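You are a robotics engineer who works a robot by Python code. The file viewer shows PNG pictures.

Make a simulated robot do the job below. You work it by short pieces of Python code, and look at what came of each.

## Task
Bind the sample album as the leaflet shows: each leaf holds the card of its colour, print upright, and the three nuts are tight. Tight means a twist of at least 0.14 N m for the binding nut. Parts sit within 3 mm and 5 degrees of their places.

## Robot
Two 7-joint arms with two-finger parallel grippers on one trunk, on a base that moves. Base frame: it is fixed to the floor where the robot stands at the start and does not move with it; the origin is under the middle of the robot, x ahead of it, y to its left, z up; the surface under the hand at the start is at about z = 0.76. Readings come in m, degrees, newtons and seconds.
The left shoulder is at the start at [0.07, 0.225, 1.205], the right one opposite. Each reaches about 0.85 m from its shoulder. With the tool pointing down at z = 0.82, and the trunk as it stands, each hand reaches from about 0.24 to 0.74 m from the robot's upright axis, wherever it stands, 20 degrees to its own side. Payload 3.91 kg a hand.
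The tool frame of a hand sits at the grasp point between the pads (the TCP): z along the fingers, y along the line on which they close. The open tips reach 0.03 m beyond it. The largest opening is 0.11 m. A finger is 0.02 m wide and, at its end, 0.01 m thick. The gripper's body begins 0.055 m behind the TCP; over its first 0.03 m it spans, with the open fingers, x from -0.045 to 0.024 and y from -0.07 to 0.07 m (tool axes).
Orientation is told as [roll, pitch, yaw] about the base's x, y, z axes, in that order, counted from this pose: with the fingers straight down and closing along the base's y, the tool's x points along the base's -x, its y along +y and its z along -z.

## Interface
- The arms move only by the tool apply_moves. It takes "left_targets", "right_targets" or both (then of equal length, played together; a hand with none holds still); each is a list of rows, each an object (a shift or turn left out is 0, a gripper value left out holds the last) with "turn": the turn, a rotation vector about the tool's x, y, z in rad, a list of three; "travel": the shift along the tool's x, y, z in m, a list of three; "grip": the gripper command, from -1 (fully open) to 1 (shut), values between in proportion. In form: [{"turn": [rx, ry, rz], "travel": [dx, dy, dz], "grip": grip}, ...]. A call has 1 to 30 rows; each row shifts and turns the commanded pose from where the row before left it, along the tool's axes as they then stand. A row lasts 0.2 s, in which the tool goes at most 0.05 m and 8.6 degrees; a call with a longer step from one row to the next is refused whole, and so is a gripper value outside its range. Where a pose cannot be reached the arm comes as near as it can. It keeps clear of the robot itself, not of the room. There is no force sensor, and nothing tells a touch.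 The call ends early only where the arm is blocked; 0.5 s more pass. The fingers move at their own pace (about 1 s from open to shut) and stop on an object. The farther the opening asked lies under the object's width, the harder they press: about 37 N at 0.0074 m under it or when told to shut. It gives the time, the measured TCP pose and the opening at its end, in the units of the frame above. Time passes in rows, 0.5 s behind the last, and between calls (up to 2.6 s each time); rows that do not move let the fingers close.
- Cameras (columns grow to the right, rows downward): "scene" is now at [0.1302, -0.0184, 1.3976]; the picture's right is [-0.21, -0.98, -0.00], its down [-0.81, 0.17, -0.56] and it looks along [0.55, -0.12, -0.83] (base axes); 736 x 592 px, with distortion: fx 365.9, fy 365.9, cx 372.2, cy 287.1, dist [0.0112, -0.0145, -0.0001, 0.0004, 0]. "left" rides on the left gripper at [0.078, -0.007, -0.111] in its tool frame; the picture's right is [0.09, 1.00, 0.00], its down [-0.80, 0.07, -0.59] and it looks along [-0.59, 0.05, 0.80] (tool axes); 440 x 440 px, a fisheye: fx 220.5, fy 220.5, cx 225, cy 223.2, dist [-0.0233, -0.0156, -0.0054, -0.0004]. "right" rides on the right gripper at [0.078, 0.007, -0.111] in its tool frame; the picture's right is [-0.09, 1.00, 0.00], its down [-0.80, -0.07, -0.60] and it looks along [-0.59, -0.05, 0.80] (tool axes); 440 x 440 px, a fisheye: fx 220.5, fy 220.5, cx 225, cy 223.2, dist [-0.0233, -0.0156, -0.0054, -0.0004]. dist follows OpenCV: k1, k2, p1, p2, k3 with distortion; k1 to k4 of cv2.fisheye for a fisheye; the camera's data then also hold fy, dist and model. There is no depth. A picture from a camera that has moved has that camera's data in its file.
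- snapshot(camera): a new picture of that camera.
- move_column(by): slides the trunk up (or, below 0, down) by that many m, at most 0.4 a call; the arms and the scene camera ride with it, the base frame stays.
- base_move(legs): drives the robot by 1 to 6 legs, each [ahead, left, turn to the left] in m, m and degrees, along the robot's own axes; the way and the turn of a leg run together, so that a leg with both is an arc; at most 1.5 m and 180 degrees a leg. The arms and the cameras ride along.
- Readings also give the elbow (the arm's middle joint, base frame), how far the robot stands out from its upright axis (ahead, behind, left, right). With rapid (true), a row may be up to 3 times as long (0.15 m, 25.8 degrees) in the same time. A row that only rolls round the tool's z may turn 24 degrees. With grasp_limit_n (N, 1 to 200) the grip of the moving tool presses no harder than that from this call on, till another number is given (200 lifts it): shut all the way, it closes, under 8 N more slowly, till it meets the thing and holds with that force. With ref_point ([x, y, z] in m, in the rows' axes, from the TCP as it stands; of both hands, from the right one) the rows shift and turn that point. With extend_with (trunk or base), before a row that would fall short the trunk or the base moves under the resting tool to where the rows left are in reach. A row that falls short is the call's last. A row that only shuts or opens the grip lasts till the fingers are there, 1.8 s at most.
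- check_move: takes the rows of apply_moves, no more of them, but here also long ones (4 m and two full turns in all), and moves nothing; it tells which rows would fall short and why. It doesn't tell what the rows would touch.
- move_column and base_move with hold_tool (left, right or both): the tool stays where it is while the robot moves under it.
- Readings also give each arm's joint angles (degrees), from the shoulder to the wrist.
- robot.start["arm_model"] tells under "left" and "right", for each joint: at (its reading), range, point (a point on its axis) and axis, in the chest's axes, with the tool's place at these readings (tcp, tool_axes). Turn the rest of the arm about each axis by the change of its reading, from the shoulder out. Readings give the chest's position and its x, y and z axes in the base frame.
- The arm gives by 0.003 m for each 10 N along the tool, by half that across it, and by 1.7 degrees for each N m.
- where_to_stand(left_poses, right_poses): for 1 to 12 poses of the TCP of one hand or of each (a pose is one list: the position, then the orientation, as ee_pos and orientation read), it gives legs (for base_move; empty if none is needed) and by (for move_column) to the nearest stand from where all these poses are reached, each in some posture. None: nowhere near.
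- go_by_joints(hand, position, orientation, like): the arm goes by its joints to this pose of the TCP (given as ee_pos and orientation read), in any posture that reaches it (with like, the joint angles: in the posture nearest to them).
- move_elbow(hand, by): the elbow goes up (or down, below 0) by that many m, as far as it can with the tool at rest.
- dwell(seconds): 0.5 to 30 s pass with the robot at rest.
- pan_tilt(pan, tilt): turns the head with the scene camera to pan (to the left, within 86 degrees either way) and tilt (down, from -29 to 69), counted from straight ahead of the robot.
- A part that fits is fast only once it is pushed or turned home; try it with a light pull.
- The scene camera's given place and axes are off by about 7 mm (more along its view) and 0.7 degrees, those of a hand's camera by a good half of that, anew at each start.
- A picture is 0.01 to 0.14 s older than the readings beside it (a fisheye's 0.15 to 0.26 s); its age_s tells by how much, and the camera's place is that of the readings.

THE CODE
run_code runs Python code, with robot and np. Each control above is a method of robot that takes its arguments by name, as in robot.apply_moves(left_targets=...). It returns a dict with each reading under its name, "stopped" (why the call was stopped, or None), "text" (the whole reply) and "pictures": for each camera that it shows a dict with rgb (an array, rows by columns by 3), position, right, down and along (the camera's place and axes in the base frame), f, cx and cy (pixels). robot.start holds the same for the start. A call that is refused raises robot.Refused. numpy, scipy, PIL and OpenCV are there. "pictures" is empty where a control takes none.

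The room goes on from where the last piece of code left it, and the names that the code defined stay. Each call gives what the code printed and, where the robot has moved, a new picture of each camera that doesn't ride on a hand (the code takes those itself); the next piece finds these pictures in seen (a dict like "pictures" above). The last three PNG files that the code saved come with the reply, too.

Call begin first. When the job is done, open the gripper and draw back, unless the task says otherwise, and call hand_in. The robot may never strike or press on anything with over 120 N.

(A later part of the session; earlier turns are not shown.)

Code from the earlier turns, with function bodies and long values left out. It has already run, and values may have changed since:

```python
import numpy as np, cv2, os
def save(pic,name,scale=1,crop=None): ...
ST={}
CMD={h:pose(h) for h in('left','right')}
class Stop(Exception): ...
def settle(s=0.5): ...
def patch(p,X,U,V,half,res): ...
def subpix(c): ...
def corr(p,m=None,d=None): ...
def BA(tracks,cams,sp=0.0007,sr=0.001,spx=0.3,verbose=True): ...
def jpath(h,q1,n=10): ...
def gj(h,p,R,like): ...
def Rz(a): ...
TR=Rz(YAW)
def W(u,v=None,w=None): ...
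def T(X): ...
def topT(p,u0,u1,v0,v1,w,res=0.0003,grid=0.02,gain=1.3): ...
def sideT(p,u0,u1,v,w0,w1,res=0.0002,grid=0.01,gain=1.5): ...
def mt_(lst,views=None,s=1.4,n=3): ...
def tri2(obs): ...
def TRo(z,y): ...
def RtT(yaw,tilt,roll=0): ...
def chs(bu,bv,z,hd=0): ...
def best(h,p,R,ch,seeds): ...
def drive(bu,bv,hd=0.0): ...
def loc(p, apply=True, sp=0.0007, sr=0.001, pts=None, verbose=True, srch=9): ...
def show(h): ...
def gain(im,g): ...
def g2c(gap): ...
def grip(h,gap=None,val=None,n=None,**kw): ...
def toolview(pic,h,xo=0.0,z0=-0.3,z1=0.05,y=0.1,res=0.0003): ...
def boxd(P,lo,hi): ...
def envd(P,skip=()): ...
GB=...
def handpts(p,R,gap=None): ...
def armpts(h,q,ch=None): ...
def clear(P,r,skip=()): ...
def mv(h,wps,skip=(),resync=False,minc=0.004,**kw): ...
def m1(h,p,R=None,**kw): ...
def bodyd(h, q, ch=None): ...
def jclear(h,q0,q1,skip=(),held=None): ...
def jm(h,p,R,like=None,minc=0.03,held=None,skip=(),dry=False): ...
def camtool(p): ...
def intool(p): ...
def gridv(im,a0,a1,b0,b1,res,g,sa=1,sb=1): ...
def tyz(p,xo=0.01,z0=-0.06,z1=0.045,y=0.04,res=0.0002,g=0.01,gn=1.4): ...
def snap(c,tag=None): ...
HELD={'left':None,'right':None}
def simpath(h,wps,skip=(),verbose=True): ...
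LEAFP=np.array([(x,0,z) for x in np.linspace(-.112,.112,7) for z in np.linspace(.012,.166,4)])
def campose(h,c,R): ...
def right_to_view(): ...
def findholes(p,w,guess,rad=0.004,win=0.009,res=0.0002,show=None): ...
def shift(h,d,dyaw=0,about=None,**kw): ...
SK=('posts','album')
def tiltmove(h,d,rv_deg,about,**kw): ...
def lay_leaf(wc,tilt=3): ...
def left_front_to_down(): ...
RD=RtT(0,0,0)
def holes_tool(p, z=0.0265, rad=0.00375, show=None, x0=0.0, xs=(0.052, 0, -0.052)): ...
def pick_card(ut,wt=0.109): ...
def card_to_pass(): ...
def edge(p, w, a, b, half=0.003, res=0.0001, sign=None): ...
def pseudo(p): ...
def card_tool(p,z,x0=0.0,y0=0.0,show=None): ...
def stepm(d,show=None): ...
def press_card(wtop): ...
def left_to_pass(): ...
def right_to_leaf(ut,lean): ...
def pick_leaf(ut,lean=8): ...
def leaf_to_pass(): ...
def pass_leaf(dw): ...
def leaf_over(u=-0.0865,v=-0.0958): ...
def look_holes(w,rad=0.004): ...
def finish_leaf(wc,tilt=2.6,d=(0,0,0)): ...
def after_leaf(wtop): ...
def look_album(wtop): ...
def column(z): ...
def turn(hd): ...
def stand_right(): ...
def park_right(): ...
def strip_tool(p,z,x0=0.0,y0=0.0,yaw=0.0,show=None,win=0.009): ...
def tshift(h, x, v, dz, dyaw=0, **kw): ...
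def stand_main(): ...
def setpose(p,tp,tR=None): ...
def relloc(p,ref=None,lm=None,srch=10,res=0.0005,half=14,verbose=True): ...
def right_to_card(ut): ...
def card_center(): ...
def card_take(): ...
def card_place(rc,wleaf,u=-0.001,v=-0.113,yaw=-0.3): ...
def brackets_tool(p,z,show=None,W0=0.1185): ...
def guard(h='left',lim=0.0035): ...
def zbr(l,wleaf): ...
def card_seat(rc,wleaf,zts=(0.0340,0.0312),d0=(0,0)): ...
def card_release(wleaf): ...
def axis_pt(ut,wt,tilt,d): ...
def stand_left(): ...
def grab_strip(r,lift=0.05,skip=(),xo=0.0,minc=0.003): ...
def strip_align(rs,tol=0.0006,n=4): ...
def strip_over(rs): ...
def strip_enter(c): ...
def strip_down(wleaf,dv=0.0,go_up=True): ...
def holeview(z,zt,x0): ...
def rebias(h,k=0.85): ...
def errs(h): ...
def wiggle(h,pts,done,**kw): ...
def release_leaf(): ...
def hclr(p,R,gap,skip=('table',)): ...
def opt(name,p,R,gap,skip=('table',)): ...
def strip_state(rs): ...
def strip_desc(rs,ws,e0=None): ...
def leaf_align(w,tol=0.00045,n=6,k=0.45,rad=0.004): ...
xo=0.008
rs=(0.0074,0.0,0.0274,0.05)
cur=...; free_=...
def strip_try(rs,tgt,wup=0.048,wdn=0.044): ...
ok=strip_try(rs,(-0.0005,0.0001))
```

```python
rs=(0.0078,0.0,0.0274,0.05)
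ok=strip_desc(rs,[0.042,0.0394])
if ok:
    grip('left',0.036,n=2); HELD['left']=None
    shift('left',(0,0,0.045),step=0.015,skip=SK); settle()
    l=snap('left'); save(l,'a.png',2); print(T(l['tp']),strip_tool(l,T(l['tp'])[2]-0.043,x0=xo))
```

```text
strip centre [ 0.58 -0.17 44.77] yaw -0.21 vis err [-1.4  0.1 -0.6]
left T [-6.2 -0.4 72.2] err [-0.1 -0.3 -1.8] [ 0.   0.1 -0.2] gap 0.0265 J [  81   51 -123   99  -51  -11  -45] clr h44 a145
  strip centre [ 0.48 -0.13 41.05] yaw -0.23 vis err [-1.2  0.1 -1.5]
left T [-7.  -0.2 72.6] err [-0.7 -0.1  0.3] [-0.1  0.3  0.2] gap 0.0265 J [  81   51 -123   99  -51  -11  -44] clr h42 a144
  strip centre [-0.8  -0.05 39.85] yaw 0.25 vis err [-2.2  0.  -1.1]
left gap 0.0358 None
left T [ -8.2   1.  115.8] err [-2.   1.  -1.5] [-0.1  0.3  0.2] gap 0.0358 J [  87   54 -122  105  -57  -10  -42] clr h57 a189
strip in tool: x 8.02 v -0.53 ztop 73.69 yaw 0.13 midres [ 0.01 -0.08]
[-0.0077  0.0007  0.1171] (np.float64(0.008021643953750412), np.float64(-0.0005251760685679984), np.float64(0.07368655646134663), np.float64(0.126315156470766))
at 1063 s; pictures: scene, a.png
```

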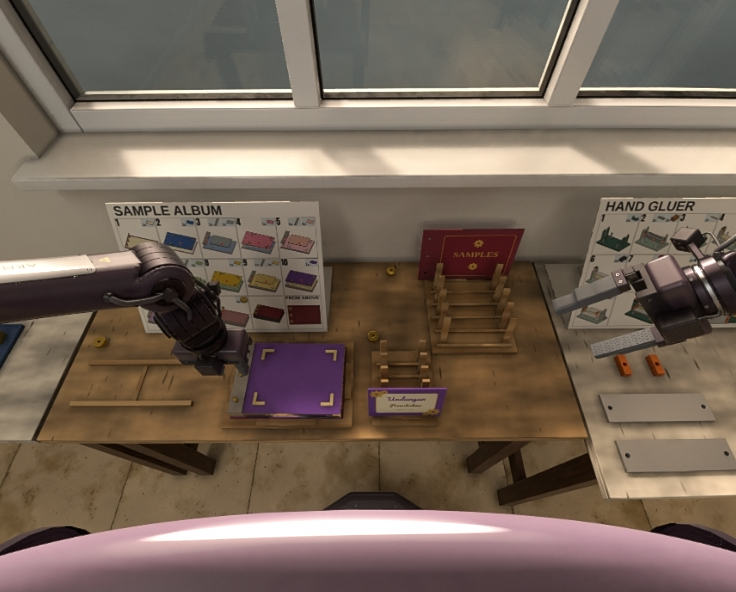

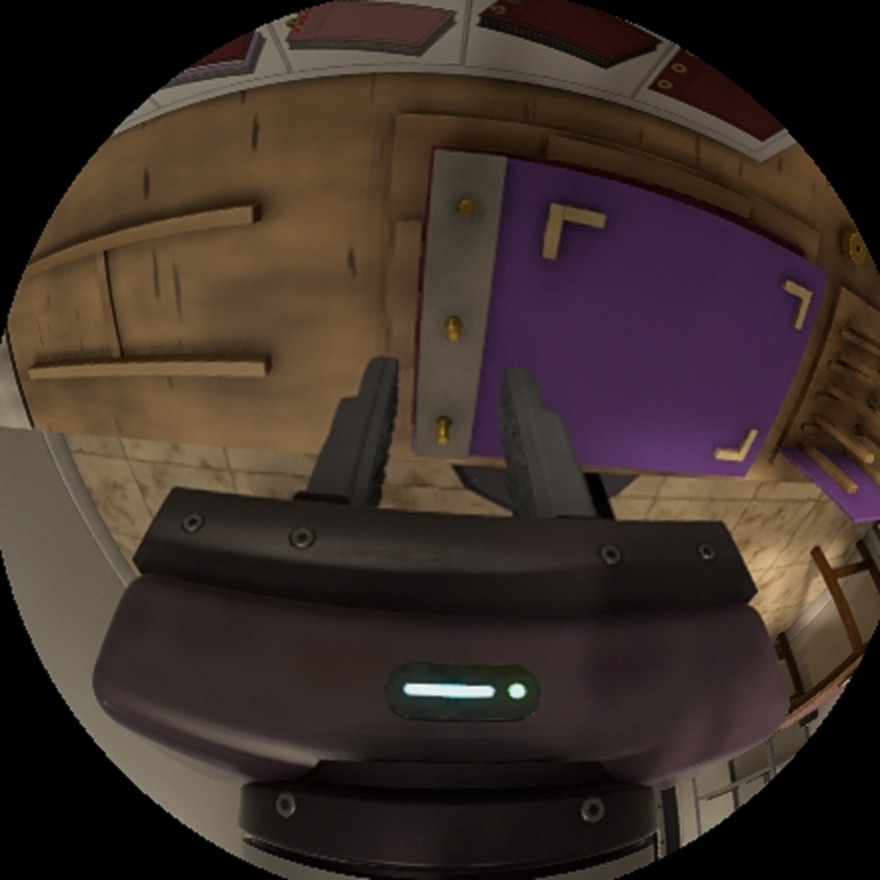

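```python
m1('left',(-0.02,-0.06,0.22),RD); grip('left',0.11,n=1)
right_to_card(-0.0505); save(snap('right'),'a.png',1.5)
```

```text
left T [-20.5 -59.  220.2] err [-0.5  1.   0.2] [-0.   0.3  0.3] gap 0.0358 J [  98   52 -114  119  -72   -4  -25] clr h44 a275
left gap 0.1097 None
right gap 0.0145 None
right T [ -35.7 -383.4  212.3] err [2.8 1.6 2.3] [0.2 0.2 0.4] gap 0.0145 J [  96   32 -115  112  -69    6   77] clr h70 a233
right T [ -44.6 -385.3  155.1] err [-0.1 -0.3  0.1] [-0.1 -0.1 -0.1] gap 0.0145 J [  90   31 -118  108  -65   -1   76] clr h15 a177
at 1072 s; pictures: scene, b.png, a.png
```

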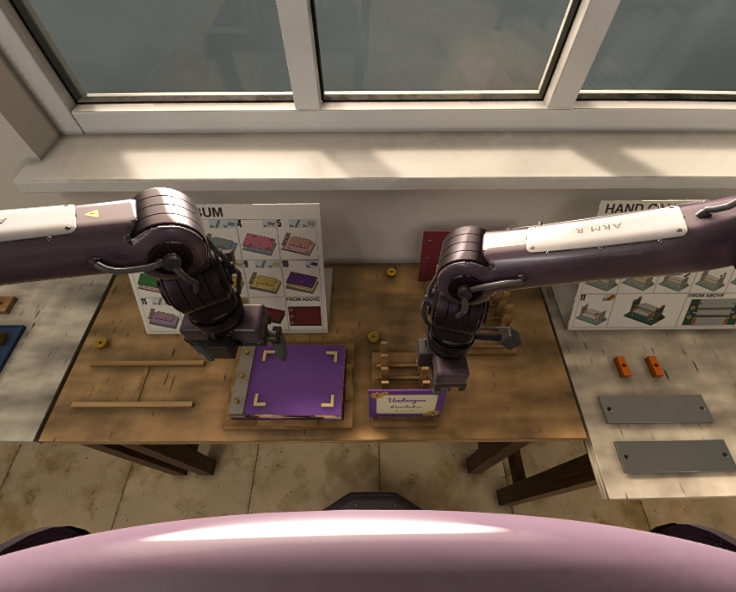

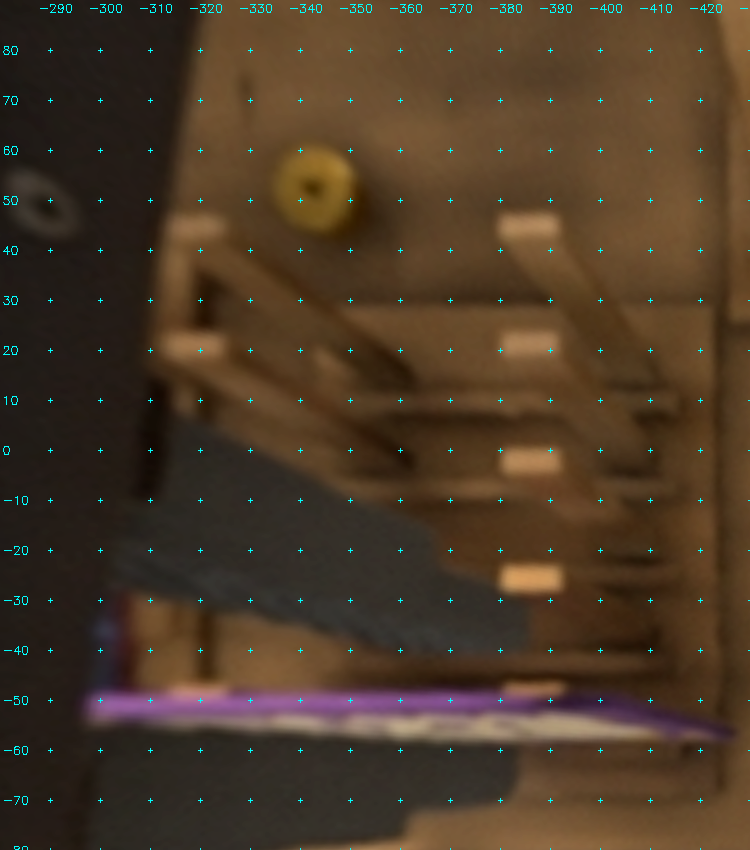

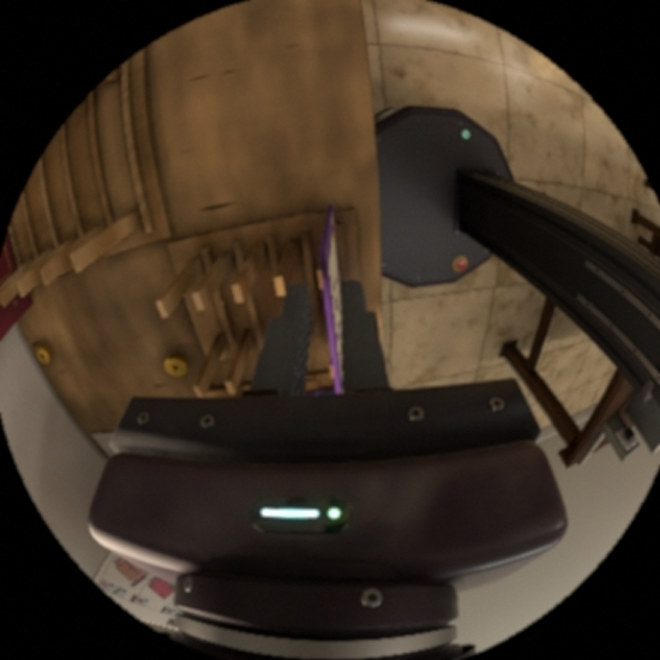

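```python
pick_card(-0.0505)
if not 0.001<ST['right_finger_gap']<0.004: raise Stop('no card')
rebias('right'); rebias('left')
card_to_pass()
l=snap('left'); save(l,'a.png',1.5); print(card_tool(l,0.061,show='b.png'))
```

```text
right T [ -44.7 -384.9  153. ] err [-0.1  0.1 -0.4] [-0.1 -0.   0. ] gap 0.0145 J [  89   31 -118  108  -65    0   75] clr h119 a176
right T [ -49.9 -383.9  124.5] err [-0.5  1.1  0.7] [-0.1 -0.   0. ] gap 0.0145 J [  87   29 -121  105  -61   -2   75] clr h93 a148
right gap 0.002 None
right T [ -47.8 -384.6  139. ] err [-0.8  0.4  0.4] [-0.2  0.3  0.3] gap 0.002 J [  89   30 -120  106  -63   -1   75] clr h109 a162
right T [ -33.9 -384.5  247. ] err [-0.1  0.5 -0.3] [-0.   0.  -0.1] gap 0.002 J [ 103   34 -114  116  -71    8   81] clr h126 a271
rebias right [2.  0.5 1.9]
rebias left [0.1 3.1 0.1]
right T [ -31.3 -330.1  201.2] err [-1.3 -0.1  1.2] [-0.1 -0.2 -0.2] gap 0.002 J [  48   57 -101   97   10   50  136] clr h23 a89
left T [  23.6 -266.1  265. ] err [-1.4 -2.1  3. ] [ 0.  -0.1  0. ] gap 0.1097 J [ 104   11 -112   98  -69   11   -4] clr h123 a250
card in tool: x -1.91 v 1.13 ztop 62.86 yaw 0.03 0.25 widths 104.09 103.91
(np.float64(-0.001908274422729908), np.float64(0.001130190057906491), np.float64(0.0628634354661502), np.float64(0.1366693209788345))
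at 1088 s; pictures: scene, a.png, b.png
```

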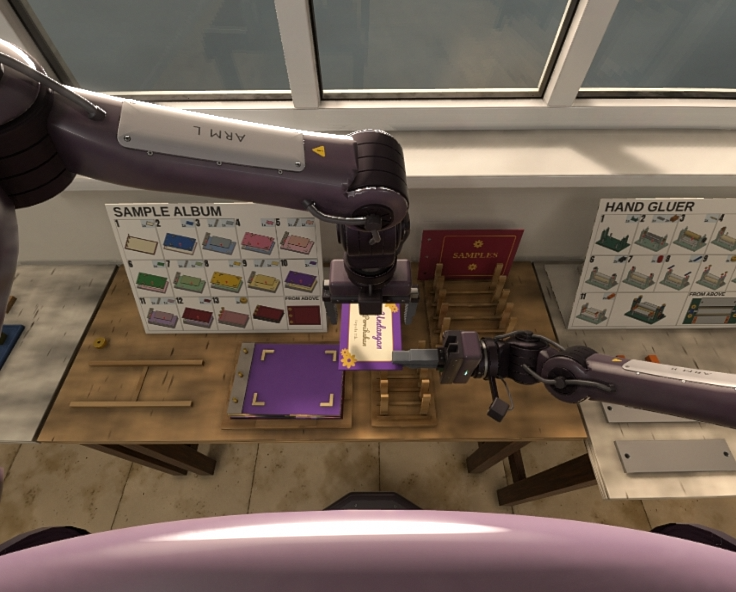

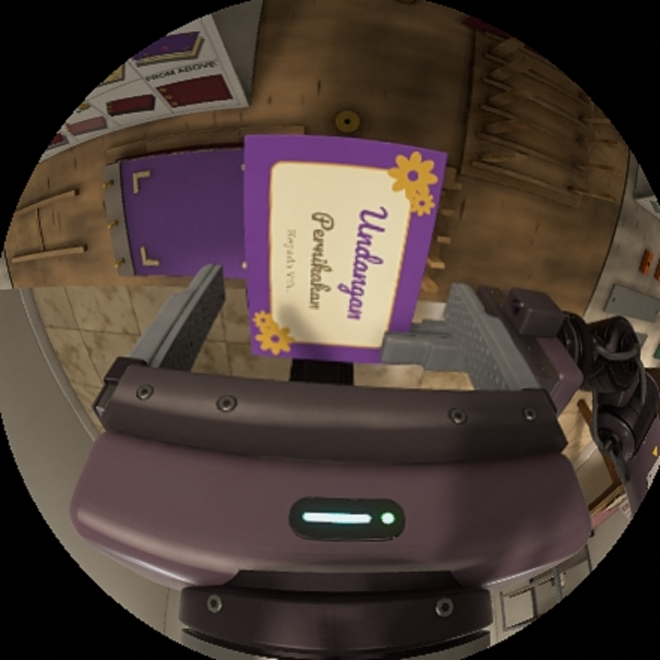

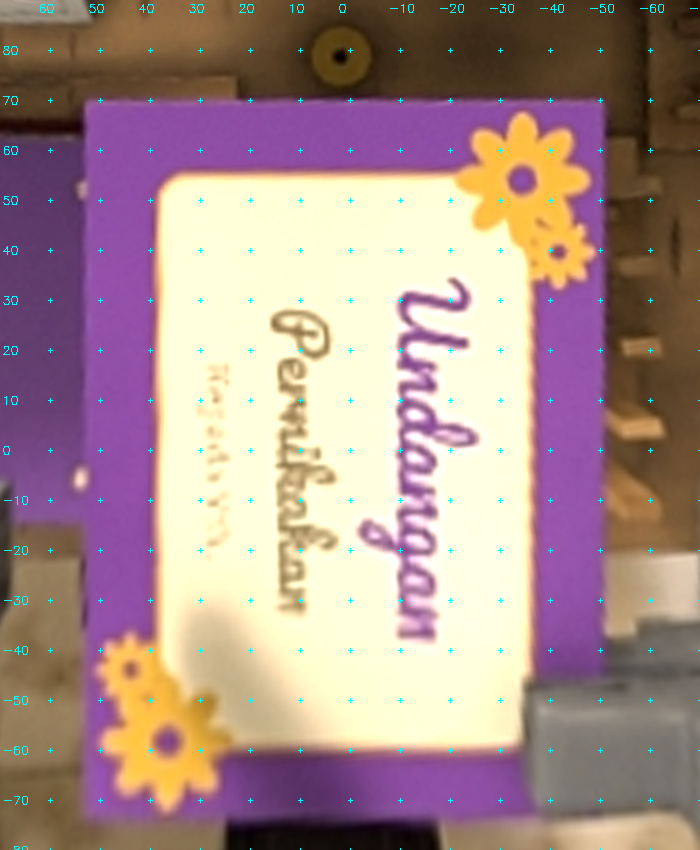

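```python
r=card_center()
```

```text
left T [  20.6 -266.8  244.7] err [-1.4 -1.   1.7] [-0.  -0.1 -0.1] gap 0.1097 J [ 102   10 -113   98  -68    9   -4] clr h104 a246
card in tool: x 1.33 v 2.25 ztop 43.53 yaw -0.03 -0.09 widths 104.01 103.98
left T [  24.1 -265.6  234.6] err [ 0.8 -2.1  1.6] [ 0.1 -0.1  0. ] gap 0.1097 J [ 101   10 -114   97  -67    8   -4] clr h94 a239
card in tool: x -1.04 v 0.22 ztop 33.07 yaw -0.05 -0.07 widths 104.04 103.96
left T [  22.  -266.5  226.5] err [-0.6 -3.1  0.4] [-0.  -0.1 -0.1] gap 0.1097 J [ 101   10 -115   97  -65    8   -4] clr h87 a238
card in tool: x 0.68 v 0.22 ztop 25.74 yaw 0.04 -0.09 widths 104.04 103.96
at 1092 s; pictures: scene, b.png
```

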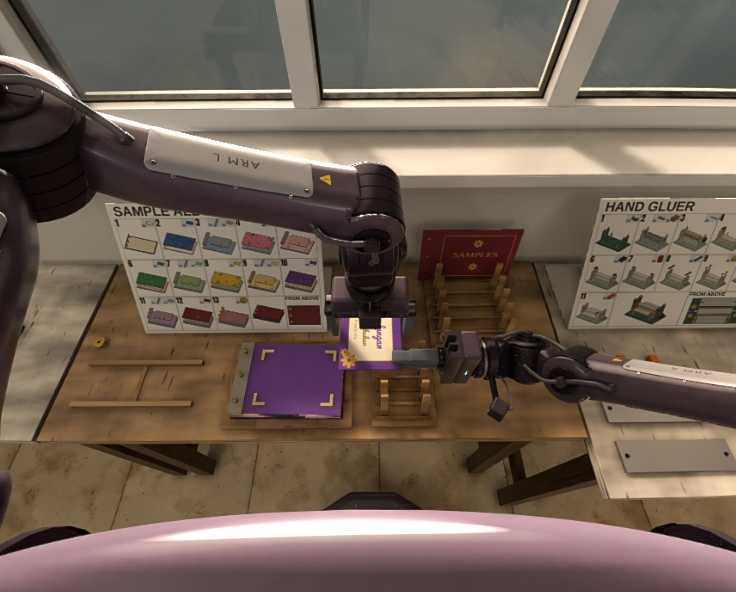

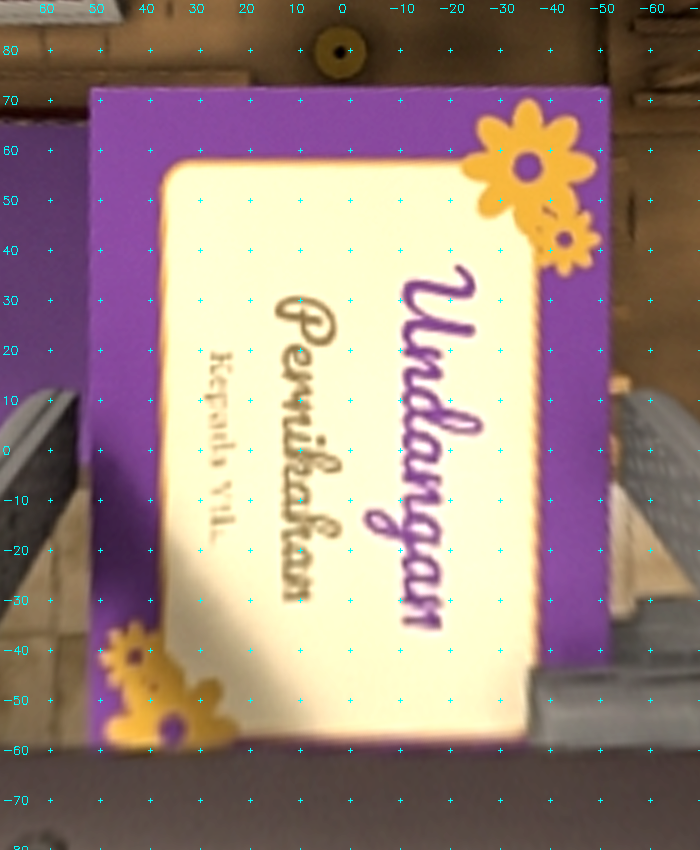

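```python
rc=card_take()
wleaf=0.039
R=RtT(90-0.6-rc[3],0,0)
mv('left',[(W(0,-0.115,0.17),RtT(70,0,0)),(W(-0.0015,-0.1125-rc[0],0.105),R)],step=0.025,dstep=6,minc=0.01)
rebias('left')
m1('left',(-0.0015,-0.1125-rc[0],wleaf+0.040),R,step=0.012,skip=SK)
settle(); l=snap('left'); rb=brackets_tool(l,zbr(l,wleaf),show='b.png'); save(l,'a.png',2)
```

```text
left gap 0.1031 None
right gap 0.02 None
right T [ -32.2 -399.9  200.5] err [-2.2  0.1  0.5] [-0.2 -0.   0. ] gap 0.02 J [  48   64 -102   94   10   59  136] clr h29 a105
card in tool: x 0.50 v 0.07 ztop 24.98 yaw -0.05 -0.04 widths 104.06 103.94
left T [  -1.6 -115.1  104.5] err [-0.1 -2.1 -0.5] [-0.1  0.3  0.1] gap 0.1031 J [  82   35 -118  101  -59  -12   63] clr h40 a178
rebias left [-0.1 -1.6  0.6]
left T [  -3.4 -115.1   78.5] err [-1.9 -2.1 -0.5] [-0.1 -0.2 -0. ] gap 0.1031 J [  79   34 -119   98  -56  -14   61] clr h49 a157
pocket: x 2.16 v -1.18 (bars -1.31, lens 24.3 24.1) z given 36.99 by scale 36.81 yaw -0.10
at 1103 s; pictures: scene, b.png, a.png
```

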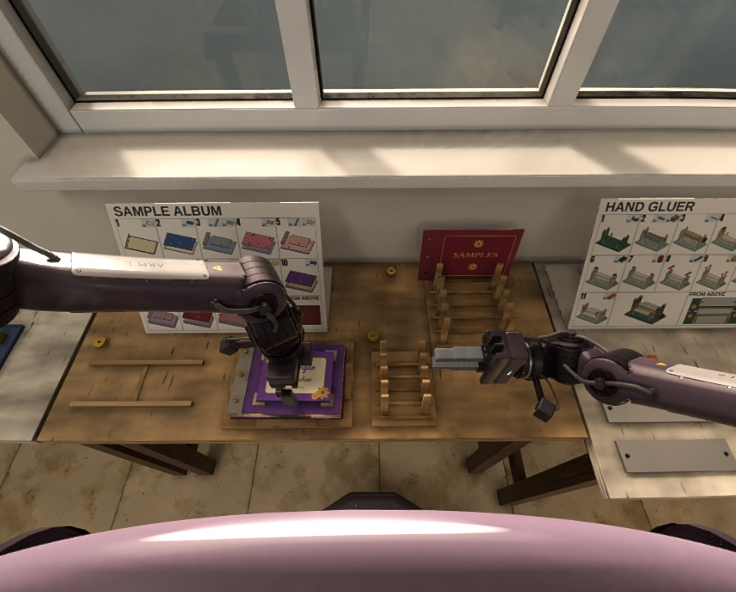

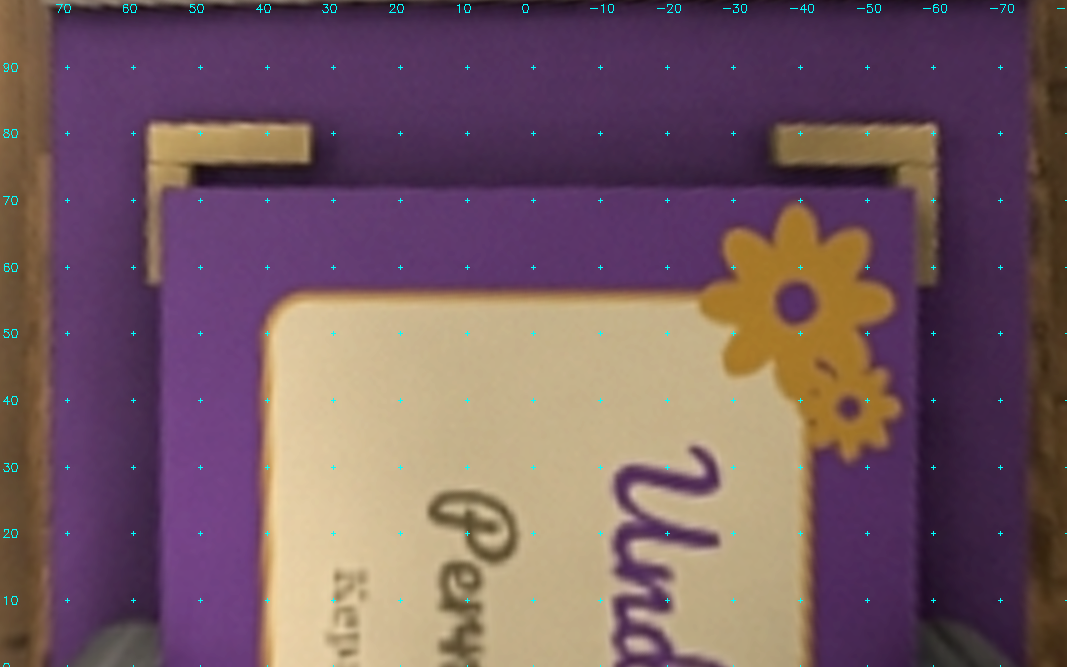

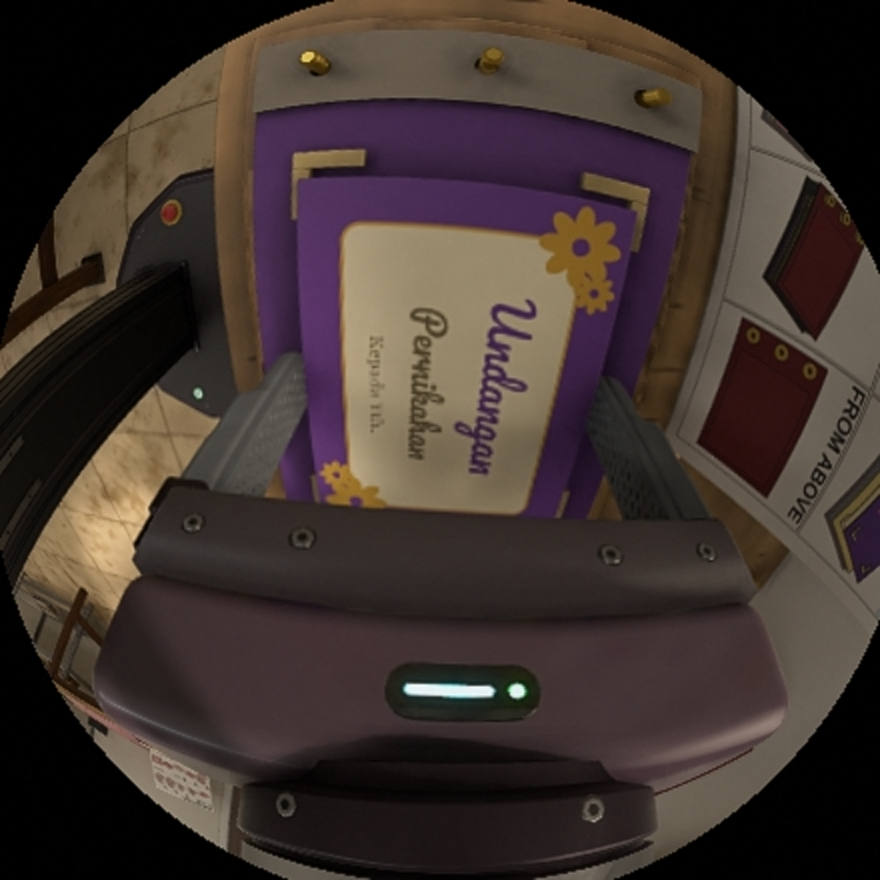

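```python
rc2=(rc[0]-0.0007,rc[1],rc[2],rc[3])
p_,R_=CMD['left']; CMD['left']=(p_+TR@np.array([-0.001,-0.001,0]),R_)
tshift('left',0.0014,-0.0008,0.001,step=0.002,skip=SK)
r=card_seat(rc2,wleaf); print(r)
```

```text
left T [  -2.  -112.7   78.4] err [-0.3 -0.1  0.4] [-0.1 -0.2 -0. ] gap 0.1031 J [  79   34 -119   98  -56  -14   61] clr h48 a158
left T [  -1.6 -112.7   76.9] err [ 0.1 -0.1  0.9] [-0.1 -0.2 -0. ] gap 0.1031 J [  79   34 -119   97  -56  -14   61] clr h46 a157
pocket: x 0.34 v 0.40 (bars 0.25, lens 24.3 24.3) z given 34.67 by scale 34.08 yaw -0.11
left T [  -1.9 -112.7   74.1] err [-0.  -0.3  0.9] [-0.1 -0.2 -0. ] gap 0.1031 J [  79   34 -119   97  -56  -14   60] clr h43 a155
pocket: x -0.61 v 0.36 (bars 0.19, lens 24.1 24.3) z given 31.47 by scale 30.78 yaw -0.12
left T [  -2.  -111.9   69.1] err [-0.1  0.7 -0.4] [-0.  -0.5 -0.1] gap 0.1031 J [  78   34 -119   96  -55  -14   60] clr h40 a153
pocket: x 0.28 v 0.71 (bars 0.45, lens 24.3 24.0) z given 27.84 by scale 27.53 yaw -0.19
(np.float64(0.0002793678965184593), np.float64(0.0007066729224333043), np.float64(0.02752707706317997), np.float64(-0.19145988713619985), np.float64(0.00044936930539950064))
at 1108 s; pictures: scene, b.png
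```

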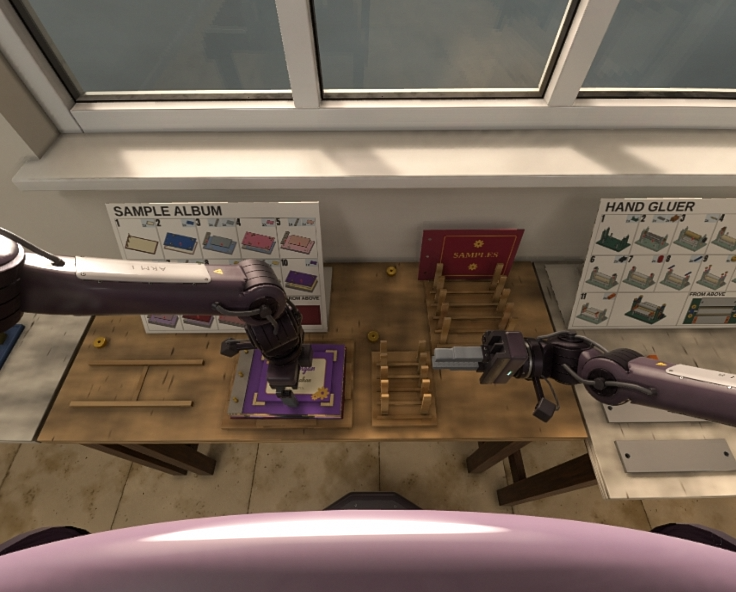

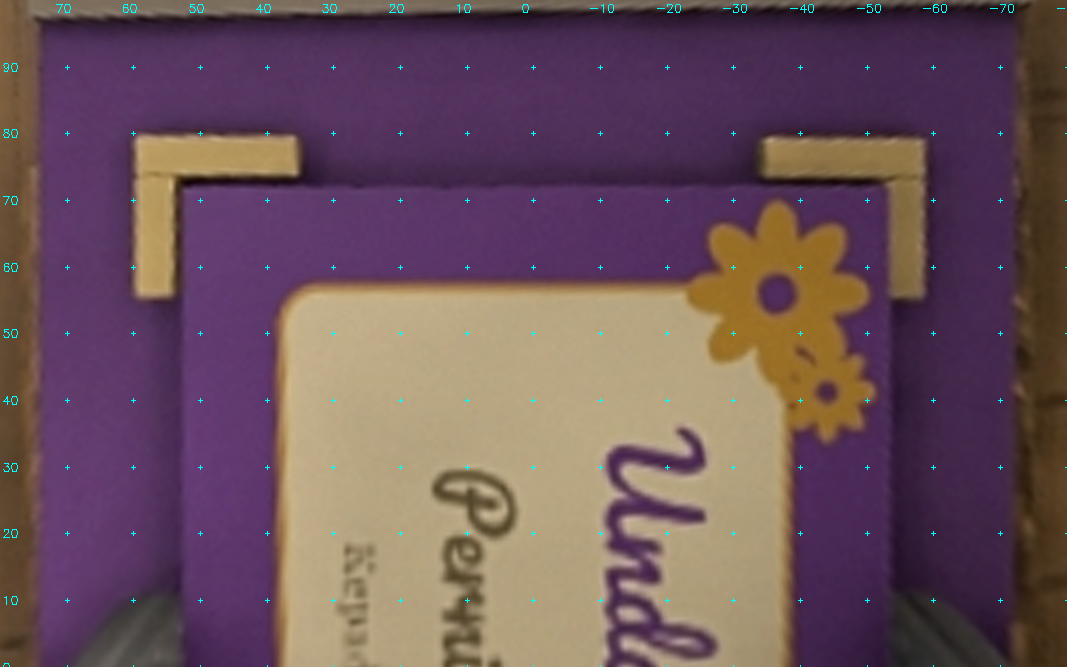

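```python
tshift('left',0,0,-0.002,step=0.002,skip=SK)
for i in range(4):
    settle(); l=snap('left'); x,y,z,yw,yb=brackets_tool(l,zbr(l,wleaf)); dx=x-rc2[0]-0.0002; dy=y-rc[1]; dyaw=yw-rc[3]
    if abs(dx)<0.0005 and abs(dy)<0.00035: break
    tshift('left',dx*0.5,dy*0.55,0,dyaw=dyaw*0.5 if abs(dyaw)>0.12 else 0,step=0.002,skip=SK); guard()
tshift('left',0,0,min(z-0.0266,0.004),step=0.0015,skip=SK); settle(); guard()
l=snap('left'); print(brackets_tool(l,0.027,show='b.png'))
```

```text
left T [  -1.1 -114.4   71.1] err [ 0.8 -1.8 -0.4] [ 0.1 -0.1 -0. ] gap 0.1031 J [  78   34 -119   96  -55  -14   60] clr h42 a152
pocket: x 0.74 v 0.42 (bars 0.43, lens 24.4 24.1) z given 29.26 by scale 27.93 yaw 0.01
left T [  -1.2 -114.3   71.3] err [ 0.9 -2.  -0.2] [-0.  -0.1 -0. ] gap 0.1031 J [  78   34 -119   96  -55  -14   60] clr h42 a152
pocket: x 0.50 v 0.25 (bars 0.22, lens 24.2 24.1) z given 29.45 by scale 28.22 yaw -0.02
left T [  -1.1 -114.4   70.9] err [ 1.  -2.1  1. ] [-0.  -0.1 -0. ] gap 0.1031 J [  78   34 -119   96  -55  -14   60] clr h40 a152
pocket: x 0.68 v 0.45 (bars 0.45, lens 24.1 23.8) z given 27.00 by scale 27.71 yaw 0.01
(np.float64(0.0006798447389898127), np.float64(0.00044542235566665884), np.float64(0.027713006171249548), np.float64(0.0051296328874269855), np.float64(0.000452316087381081))
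at 1111 s; pictures: scene, b.png
```

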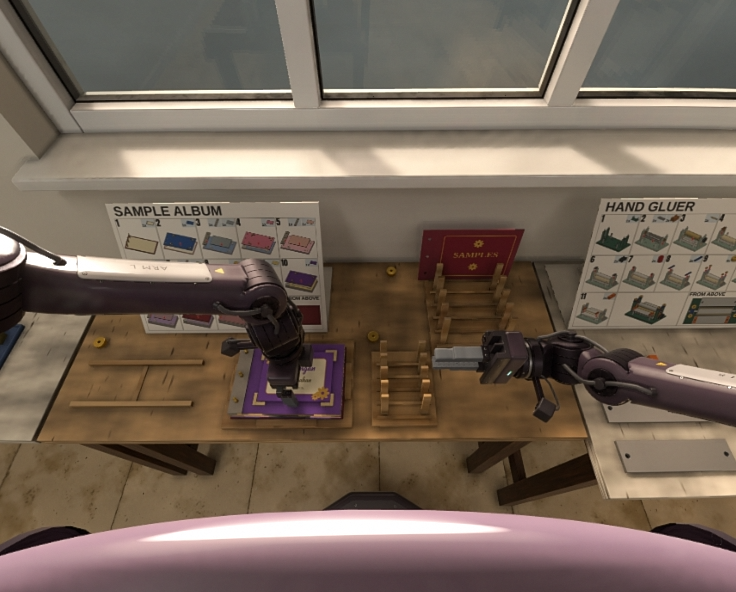

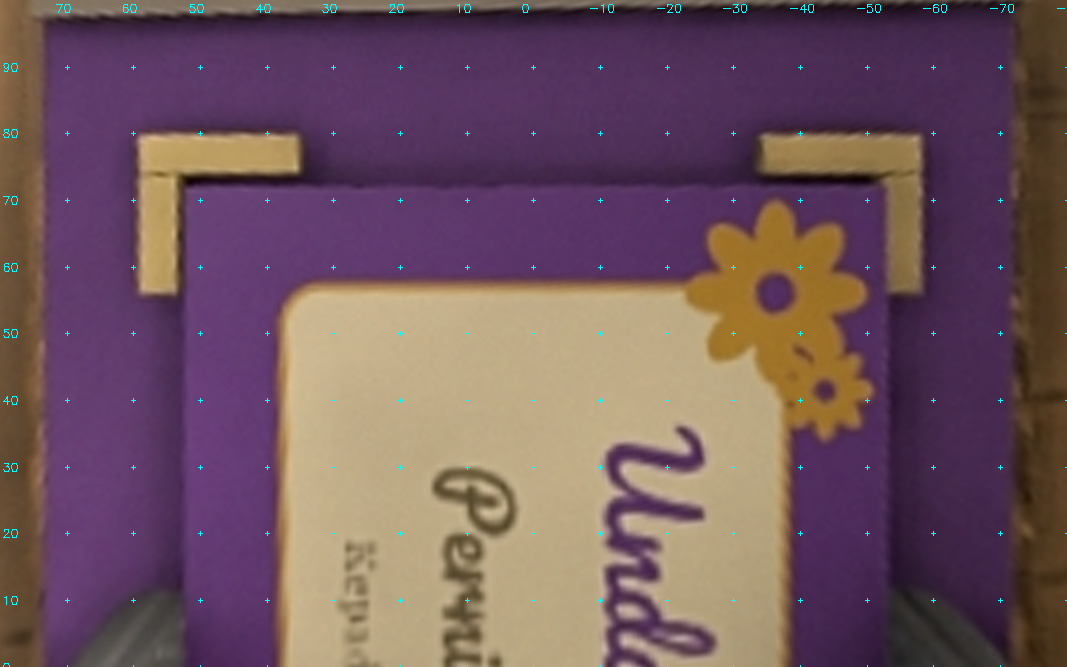

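```python
tshift('left',0.0006,0.0003,0.0006,step=0.001,skip=SK); settle(); guard()
l=snap('left'); print(brackets_tool(l,0.027,show='b.png'))
```

```text
left T [  -0.3 -113.8   70.4] err [ 2.2 -2.1  1.1] [-0.  -0.1 -0. ] gap 0.1031 J [  78   34 -119   96  -55  -14   60] clr h39 a152
pocket: x 0.57 v 0.40 (bars 0.34, lens 24.1 23.9) z given 27.00 by scale 27.31 yaw -0.04
(np.float64(0.0005712610104331717), np.float64(0.0004039593337391697), np.float64(0.027305600486239895), np.float64(-0.044808671472471286), np.float64(0.0003437408022399606))
at 1112 s; pictures: scene, b.png
```

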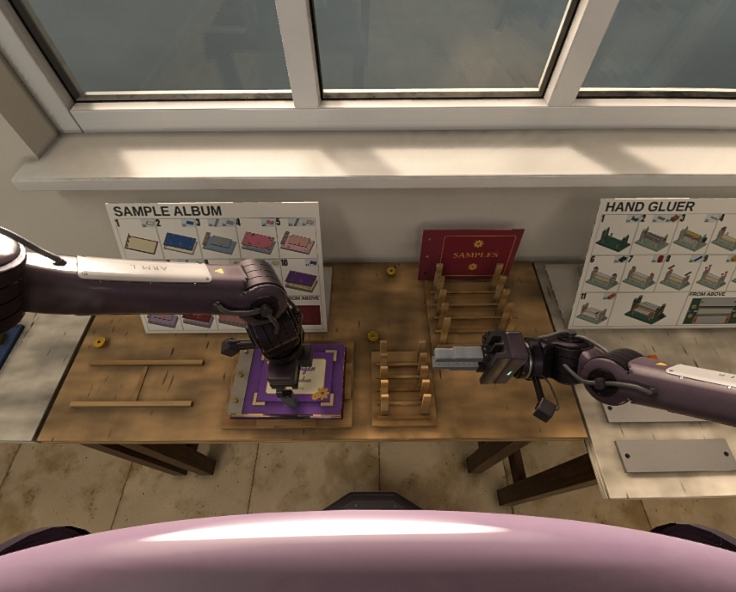

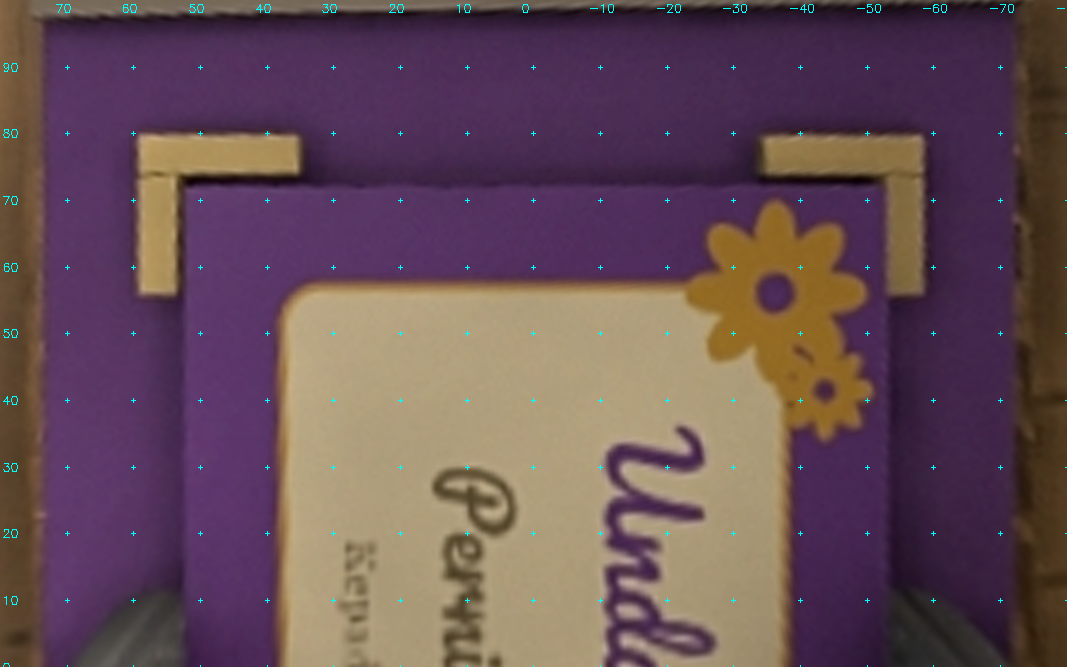

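```python
card_release(wleaf)
```

```text
left T [  -0.4 -113.7   70.4] err [ 2.1 -2.1  0.6] [-0.  -0.1 -0. ] gap 0.1031 J [  78   34 -119   96  -55  -14   60] clr h40 a152
left gap 0.1102 None
left T [  -1.  -112.   121.1] err [ 1.4 -0.3  1.3] [ 0.  -0.   0.1] gap 0.1102 J [  84   37 -117  103  -61  -12   64] clr h56 a192
left T [  -0.8 -113.1  109. ] err [ 0.2 -1.1 -0. ] [ 0.1 -0.1  0.1] gap 0.1102 J [  89   33 -126  102  -54   -9  -23] clr h74 a181
left gap 0.0001 None
left T [   0.5 -113.1   86.3] err [ 1.5 -1.1 -0.7] [-0.2 -0.2  0. ] gap 0.0001 J [  84   32 -125   99  -53  -10  -26] clr h57 a163
left T [   1.3 -112.2   72.3] err [ 2.3 -0.2  3.3] [-0.2 -0.3  0. ] gap 0.0001 J [  83   31 -125   97  -51  -11  -27] clr h39 a155
left T [  -2.  -112.3  103.9] err [-1.  -0.3  1.9] [-0.3 -0.2  0.1] gap 0.0001 J [  86   34 -124  102  -55  -10  -25] clr h55 a178
left gap 0.1103 None
left T [  -8.7 -101.6  115.3] err [ 1.3 -1.6  0.3] [0.1 0.1 0.2] gap 0.1103 J [  86   40 -126  113  -50  -31  -18] clr h40 a187
loc left 3 d mm [-0.7  0.7  0.4] deg [0.02 0.02 0.07] px 0.53
at 1126 s; pictures: scene, b.png, a.png
```

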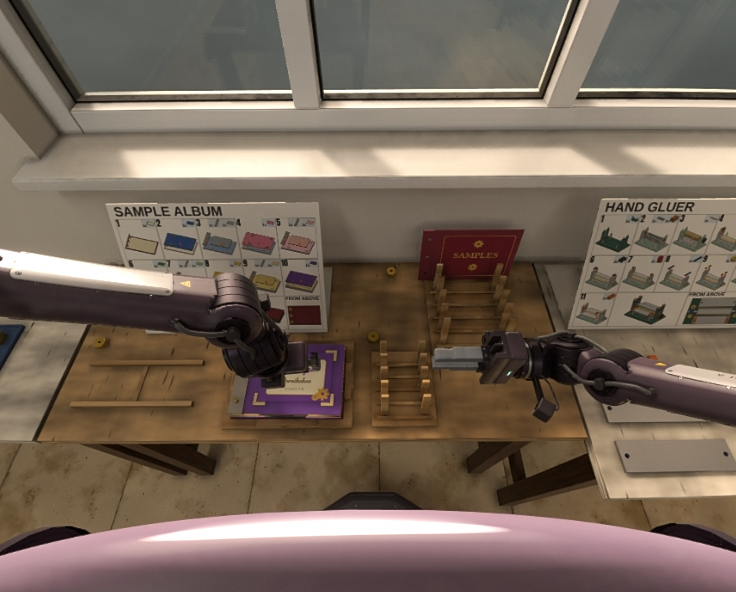

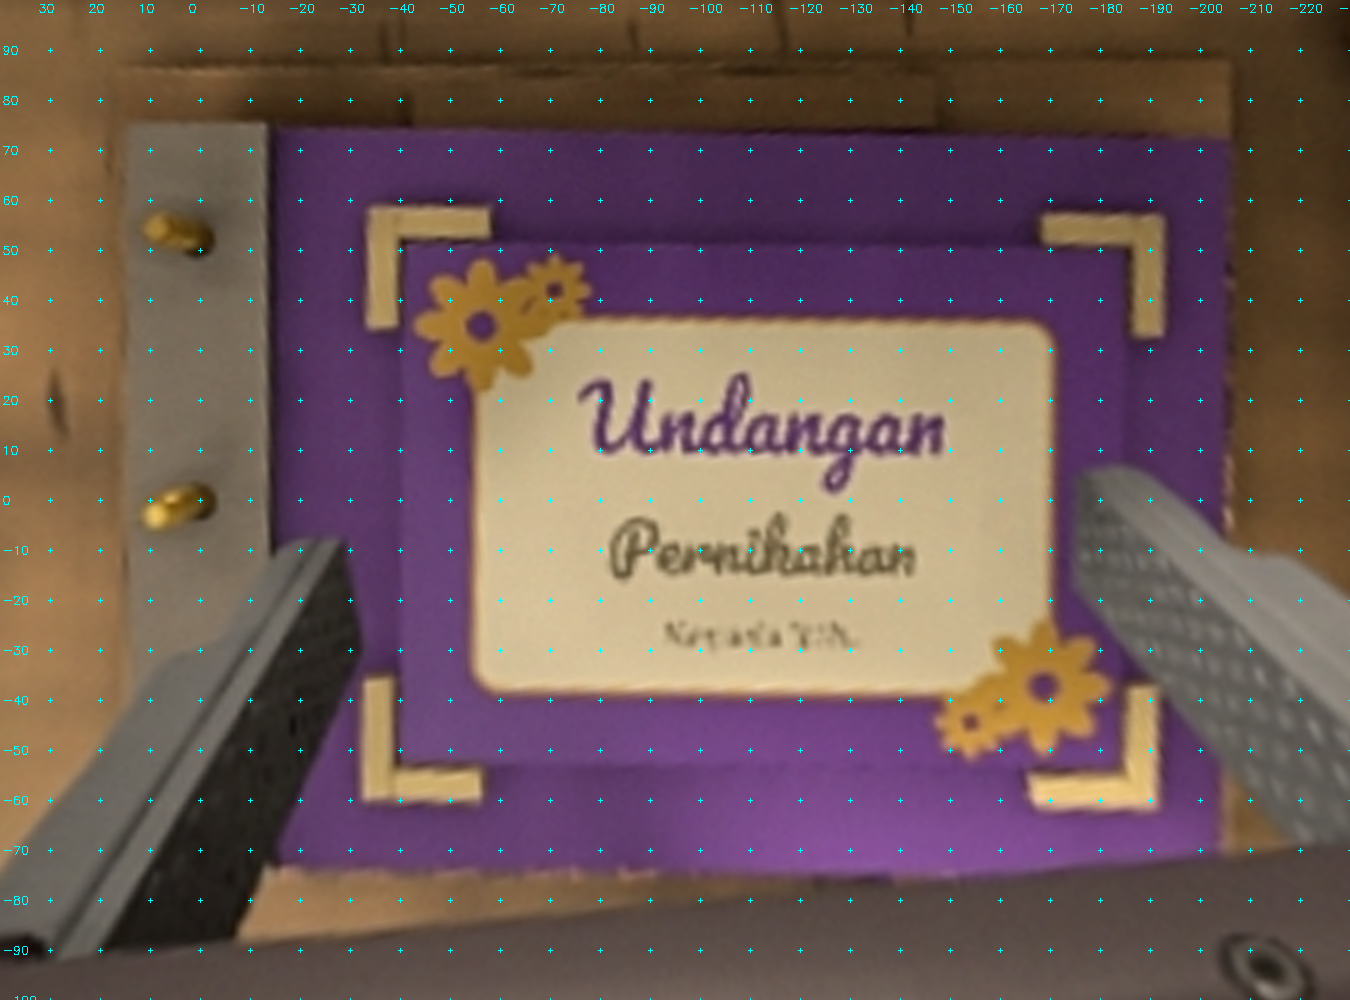

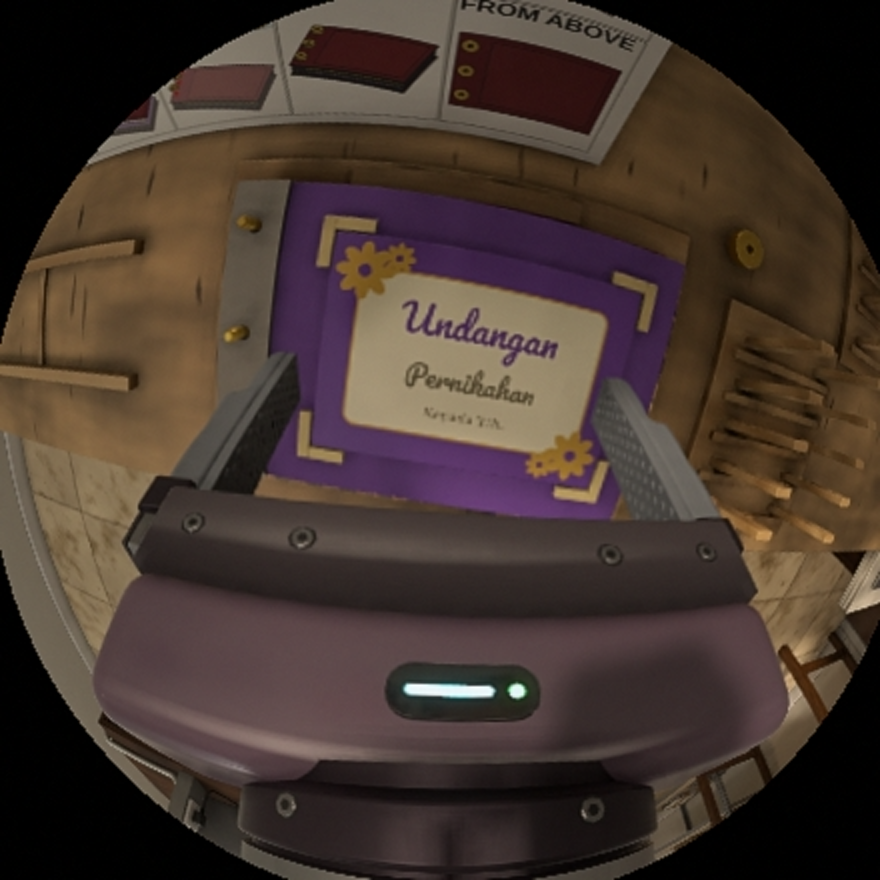

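```python
print(GB[:,:3].min(0),GB[:,:3].max(0)); print(np.round(GB*1e3).astype(int).tolist()); print(LEAFP)
left_to_pass(); rebias('right')
grip('right',0.03,n=1)
wps=[(W(0.0,-0.50,0.27),RtT(90,45,-90)),(W(0.17,-0.58,0.22),RtT(0,20,90)),(W(0.21,-0.60,0.15),RtT(0,25,90))]
print(simpath('right',wps))
```

```text
[-0.045 -0.062 -0.16 ] [ 0.084  0.062 -0.055]
[[-45, -62, -55, 0], [-45, -62, -85, 0], [-45, -41, -55, 0], [-45, -41, -85, 0], [-45, -21, -55, 0], [-45, -21, -85, 0], [-45, 0, -55, 0], [-45, 0, -85, 0], [-45, 21, -55, 0], [-45, 21, -85, 0], [-45, 41, -55, 0], [-45, 41, -85, 0], [-45, 62, -55, 0], [-45, 62, -85, 0], [-10, -62, -55, 0], [-10, -62, -85, 0], [-10, -41, -55, 0], [-10, -41, -85, 0], [-10, -21, -55, 0], [-10, -21, -85, 0], [-10, 0, -55, 0], [-10, 0, -85, 0], [-10, 21, -55, 0], [-10, 21, -85, 0], [-10, 41, -55, 0], [-10, 41, -85, 0], [-10, 62, -55, 0], [-10, 62, -85, 0], [25, -62, -55, 0], [25, -62, -85, 0], [25, -41, -55, 0], [25, -41, -85, 0], [25, -21, -55, 0], [25, -21, -85, 0], [25, 0, -55, 0], [25, 0, -85, 0], [25, 21, -55, 0], [25, 21, -85, 0], [25, 41, -55, 0], [25, 41, -85, 0], [25, 62, -55, 0], [25, 62, -85, 0], [-25, -60, -112, 0], [-25, -40, -112, 0], [-25, -20, -112, 0], [-25, 0, -112, 0], [-25, 20, -112, 0], [-25, 40, -112, 0], [-25, 60, -112, 0], [25, -60, -112, 0], [25, -40, -112, 0], [25, -20, -112, 0], [25, 0, -112, 0], [25, 20, -112, 0], [25, 40, -112, 0], [25, 60, -112, 0], [0, 0, -130, 40], [0, 0, -160, 40], [84, 0, -118, 24]]
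[[-0.112   0.      0.012 ]
 [-0.112   0.      0.0633]
 [-0.112   0.      0.1147]
 [-0.112   0.      0.166 ]
 [-0.0747  0.      0.012 ]
 [-0.0747  0.      0.0633]
 [-0.0747  0.      0.1147]
 [-0.0747  0.      0.166 ]
 [-0.0373  0.      0.012 ]
 [-0.0373  0.      0.0633]
 [-0.0373  0.      0.1147]
 [-0.0373  0.      0.166 ]
 [ 0.      0.      0.012 ]
 [ 0.      0.      0.0633]
 [ 0.      0.      0.1147]
 [ 0.      0.      0.166 ]
 [ 0.0373  0.      0.012 ]
 [ 0.0373  0.      0.0633]
 [ 0.0373  0.      0.1147]
 [ 0.0373  0.      0.166 ]
 [ 0.0747  0.      0.012 ]
 [ 0.0747  0.      0.0633]
 [ 0.0747  0.      0.1147]
 [ 0.0747  0.      0.166 ]
 [ 0.112   0.      0.012 ]
 [ 0.112   0.      0.0633]
 [ 0.112   0.      0.1147]
 [ 0.112   0.      0.166 ]]
left gap 0.03 None
left T [ -20.1 -129.8  301.4] err [-0.1  0.2  1.4] [ 0.  -0.1  0. ] gap 0.03 J [  73   73 -117  108   13   56  -32] clr h101 a190
rebias right [-1.5  2.   0.8]
right gap 0.0301 None
  sim right hand 20 mm leaves arm 112 mm sill margin 20
(np.float64(0.02046367860599213), np.float64(0.11168719745626152), np.float64(20.359556471245924))
at 1133 s; pictures: scene
```

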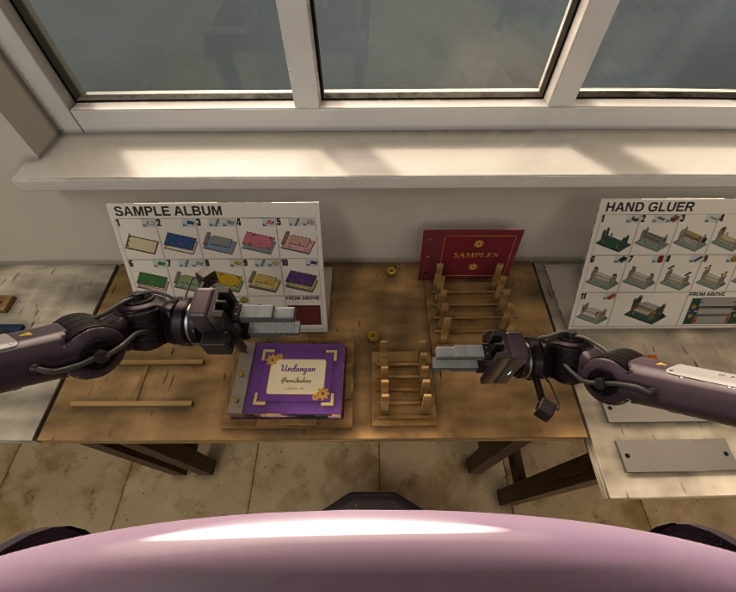

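```python
mv('right',wps,step=0.025,dstep=7,minc=0.012); settle()
r_=snap('right'); save(r_,'a.png',2); print(T(r_['position']))
save(sideT(r_,0.19,0.35,-0.608,-0.01,0.18,res=0.0002,gain=2),'b.png')
save(sideT(r_,0.19,0.35,-0.570,-0.01,0.18,res=0.0002,gain=2),'c.png')
rA=r_
```

```text
right T [ 209.4 -601.3  148.5] err [-0.6 -1.3 -1.5] [-0.3  0.1  0.3] gap 0.0301 J [  91   48 -125   78  -35   -6   32] clr h20 a112
[ 0.1528 -0.683   0.2459]
at 1139 s; pictures: scene, a.png, b.png, c.png
```

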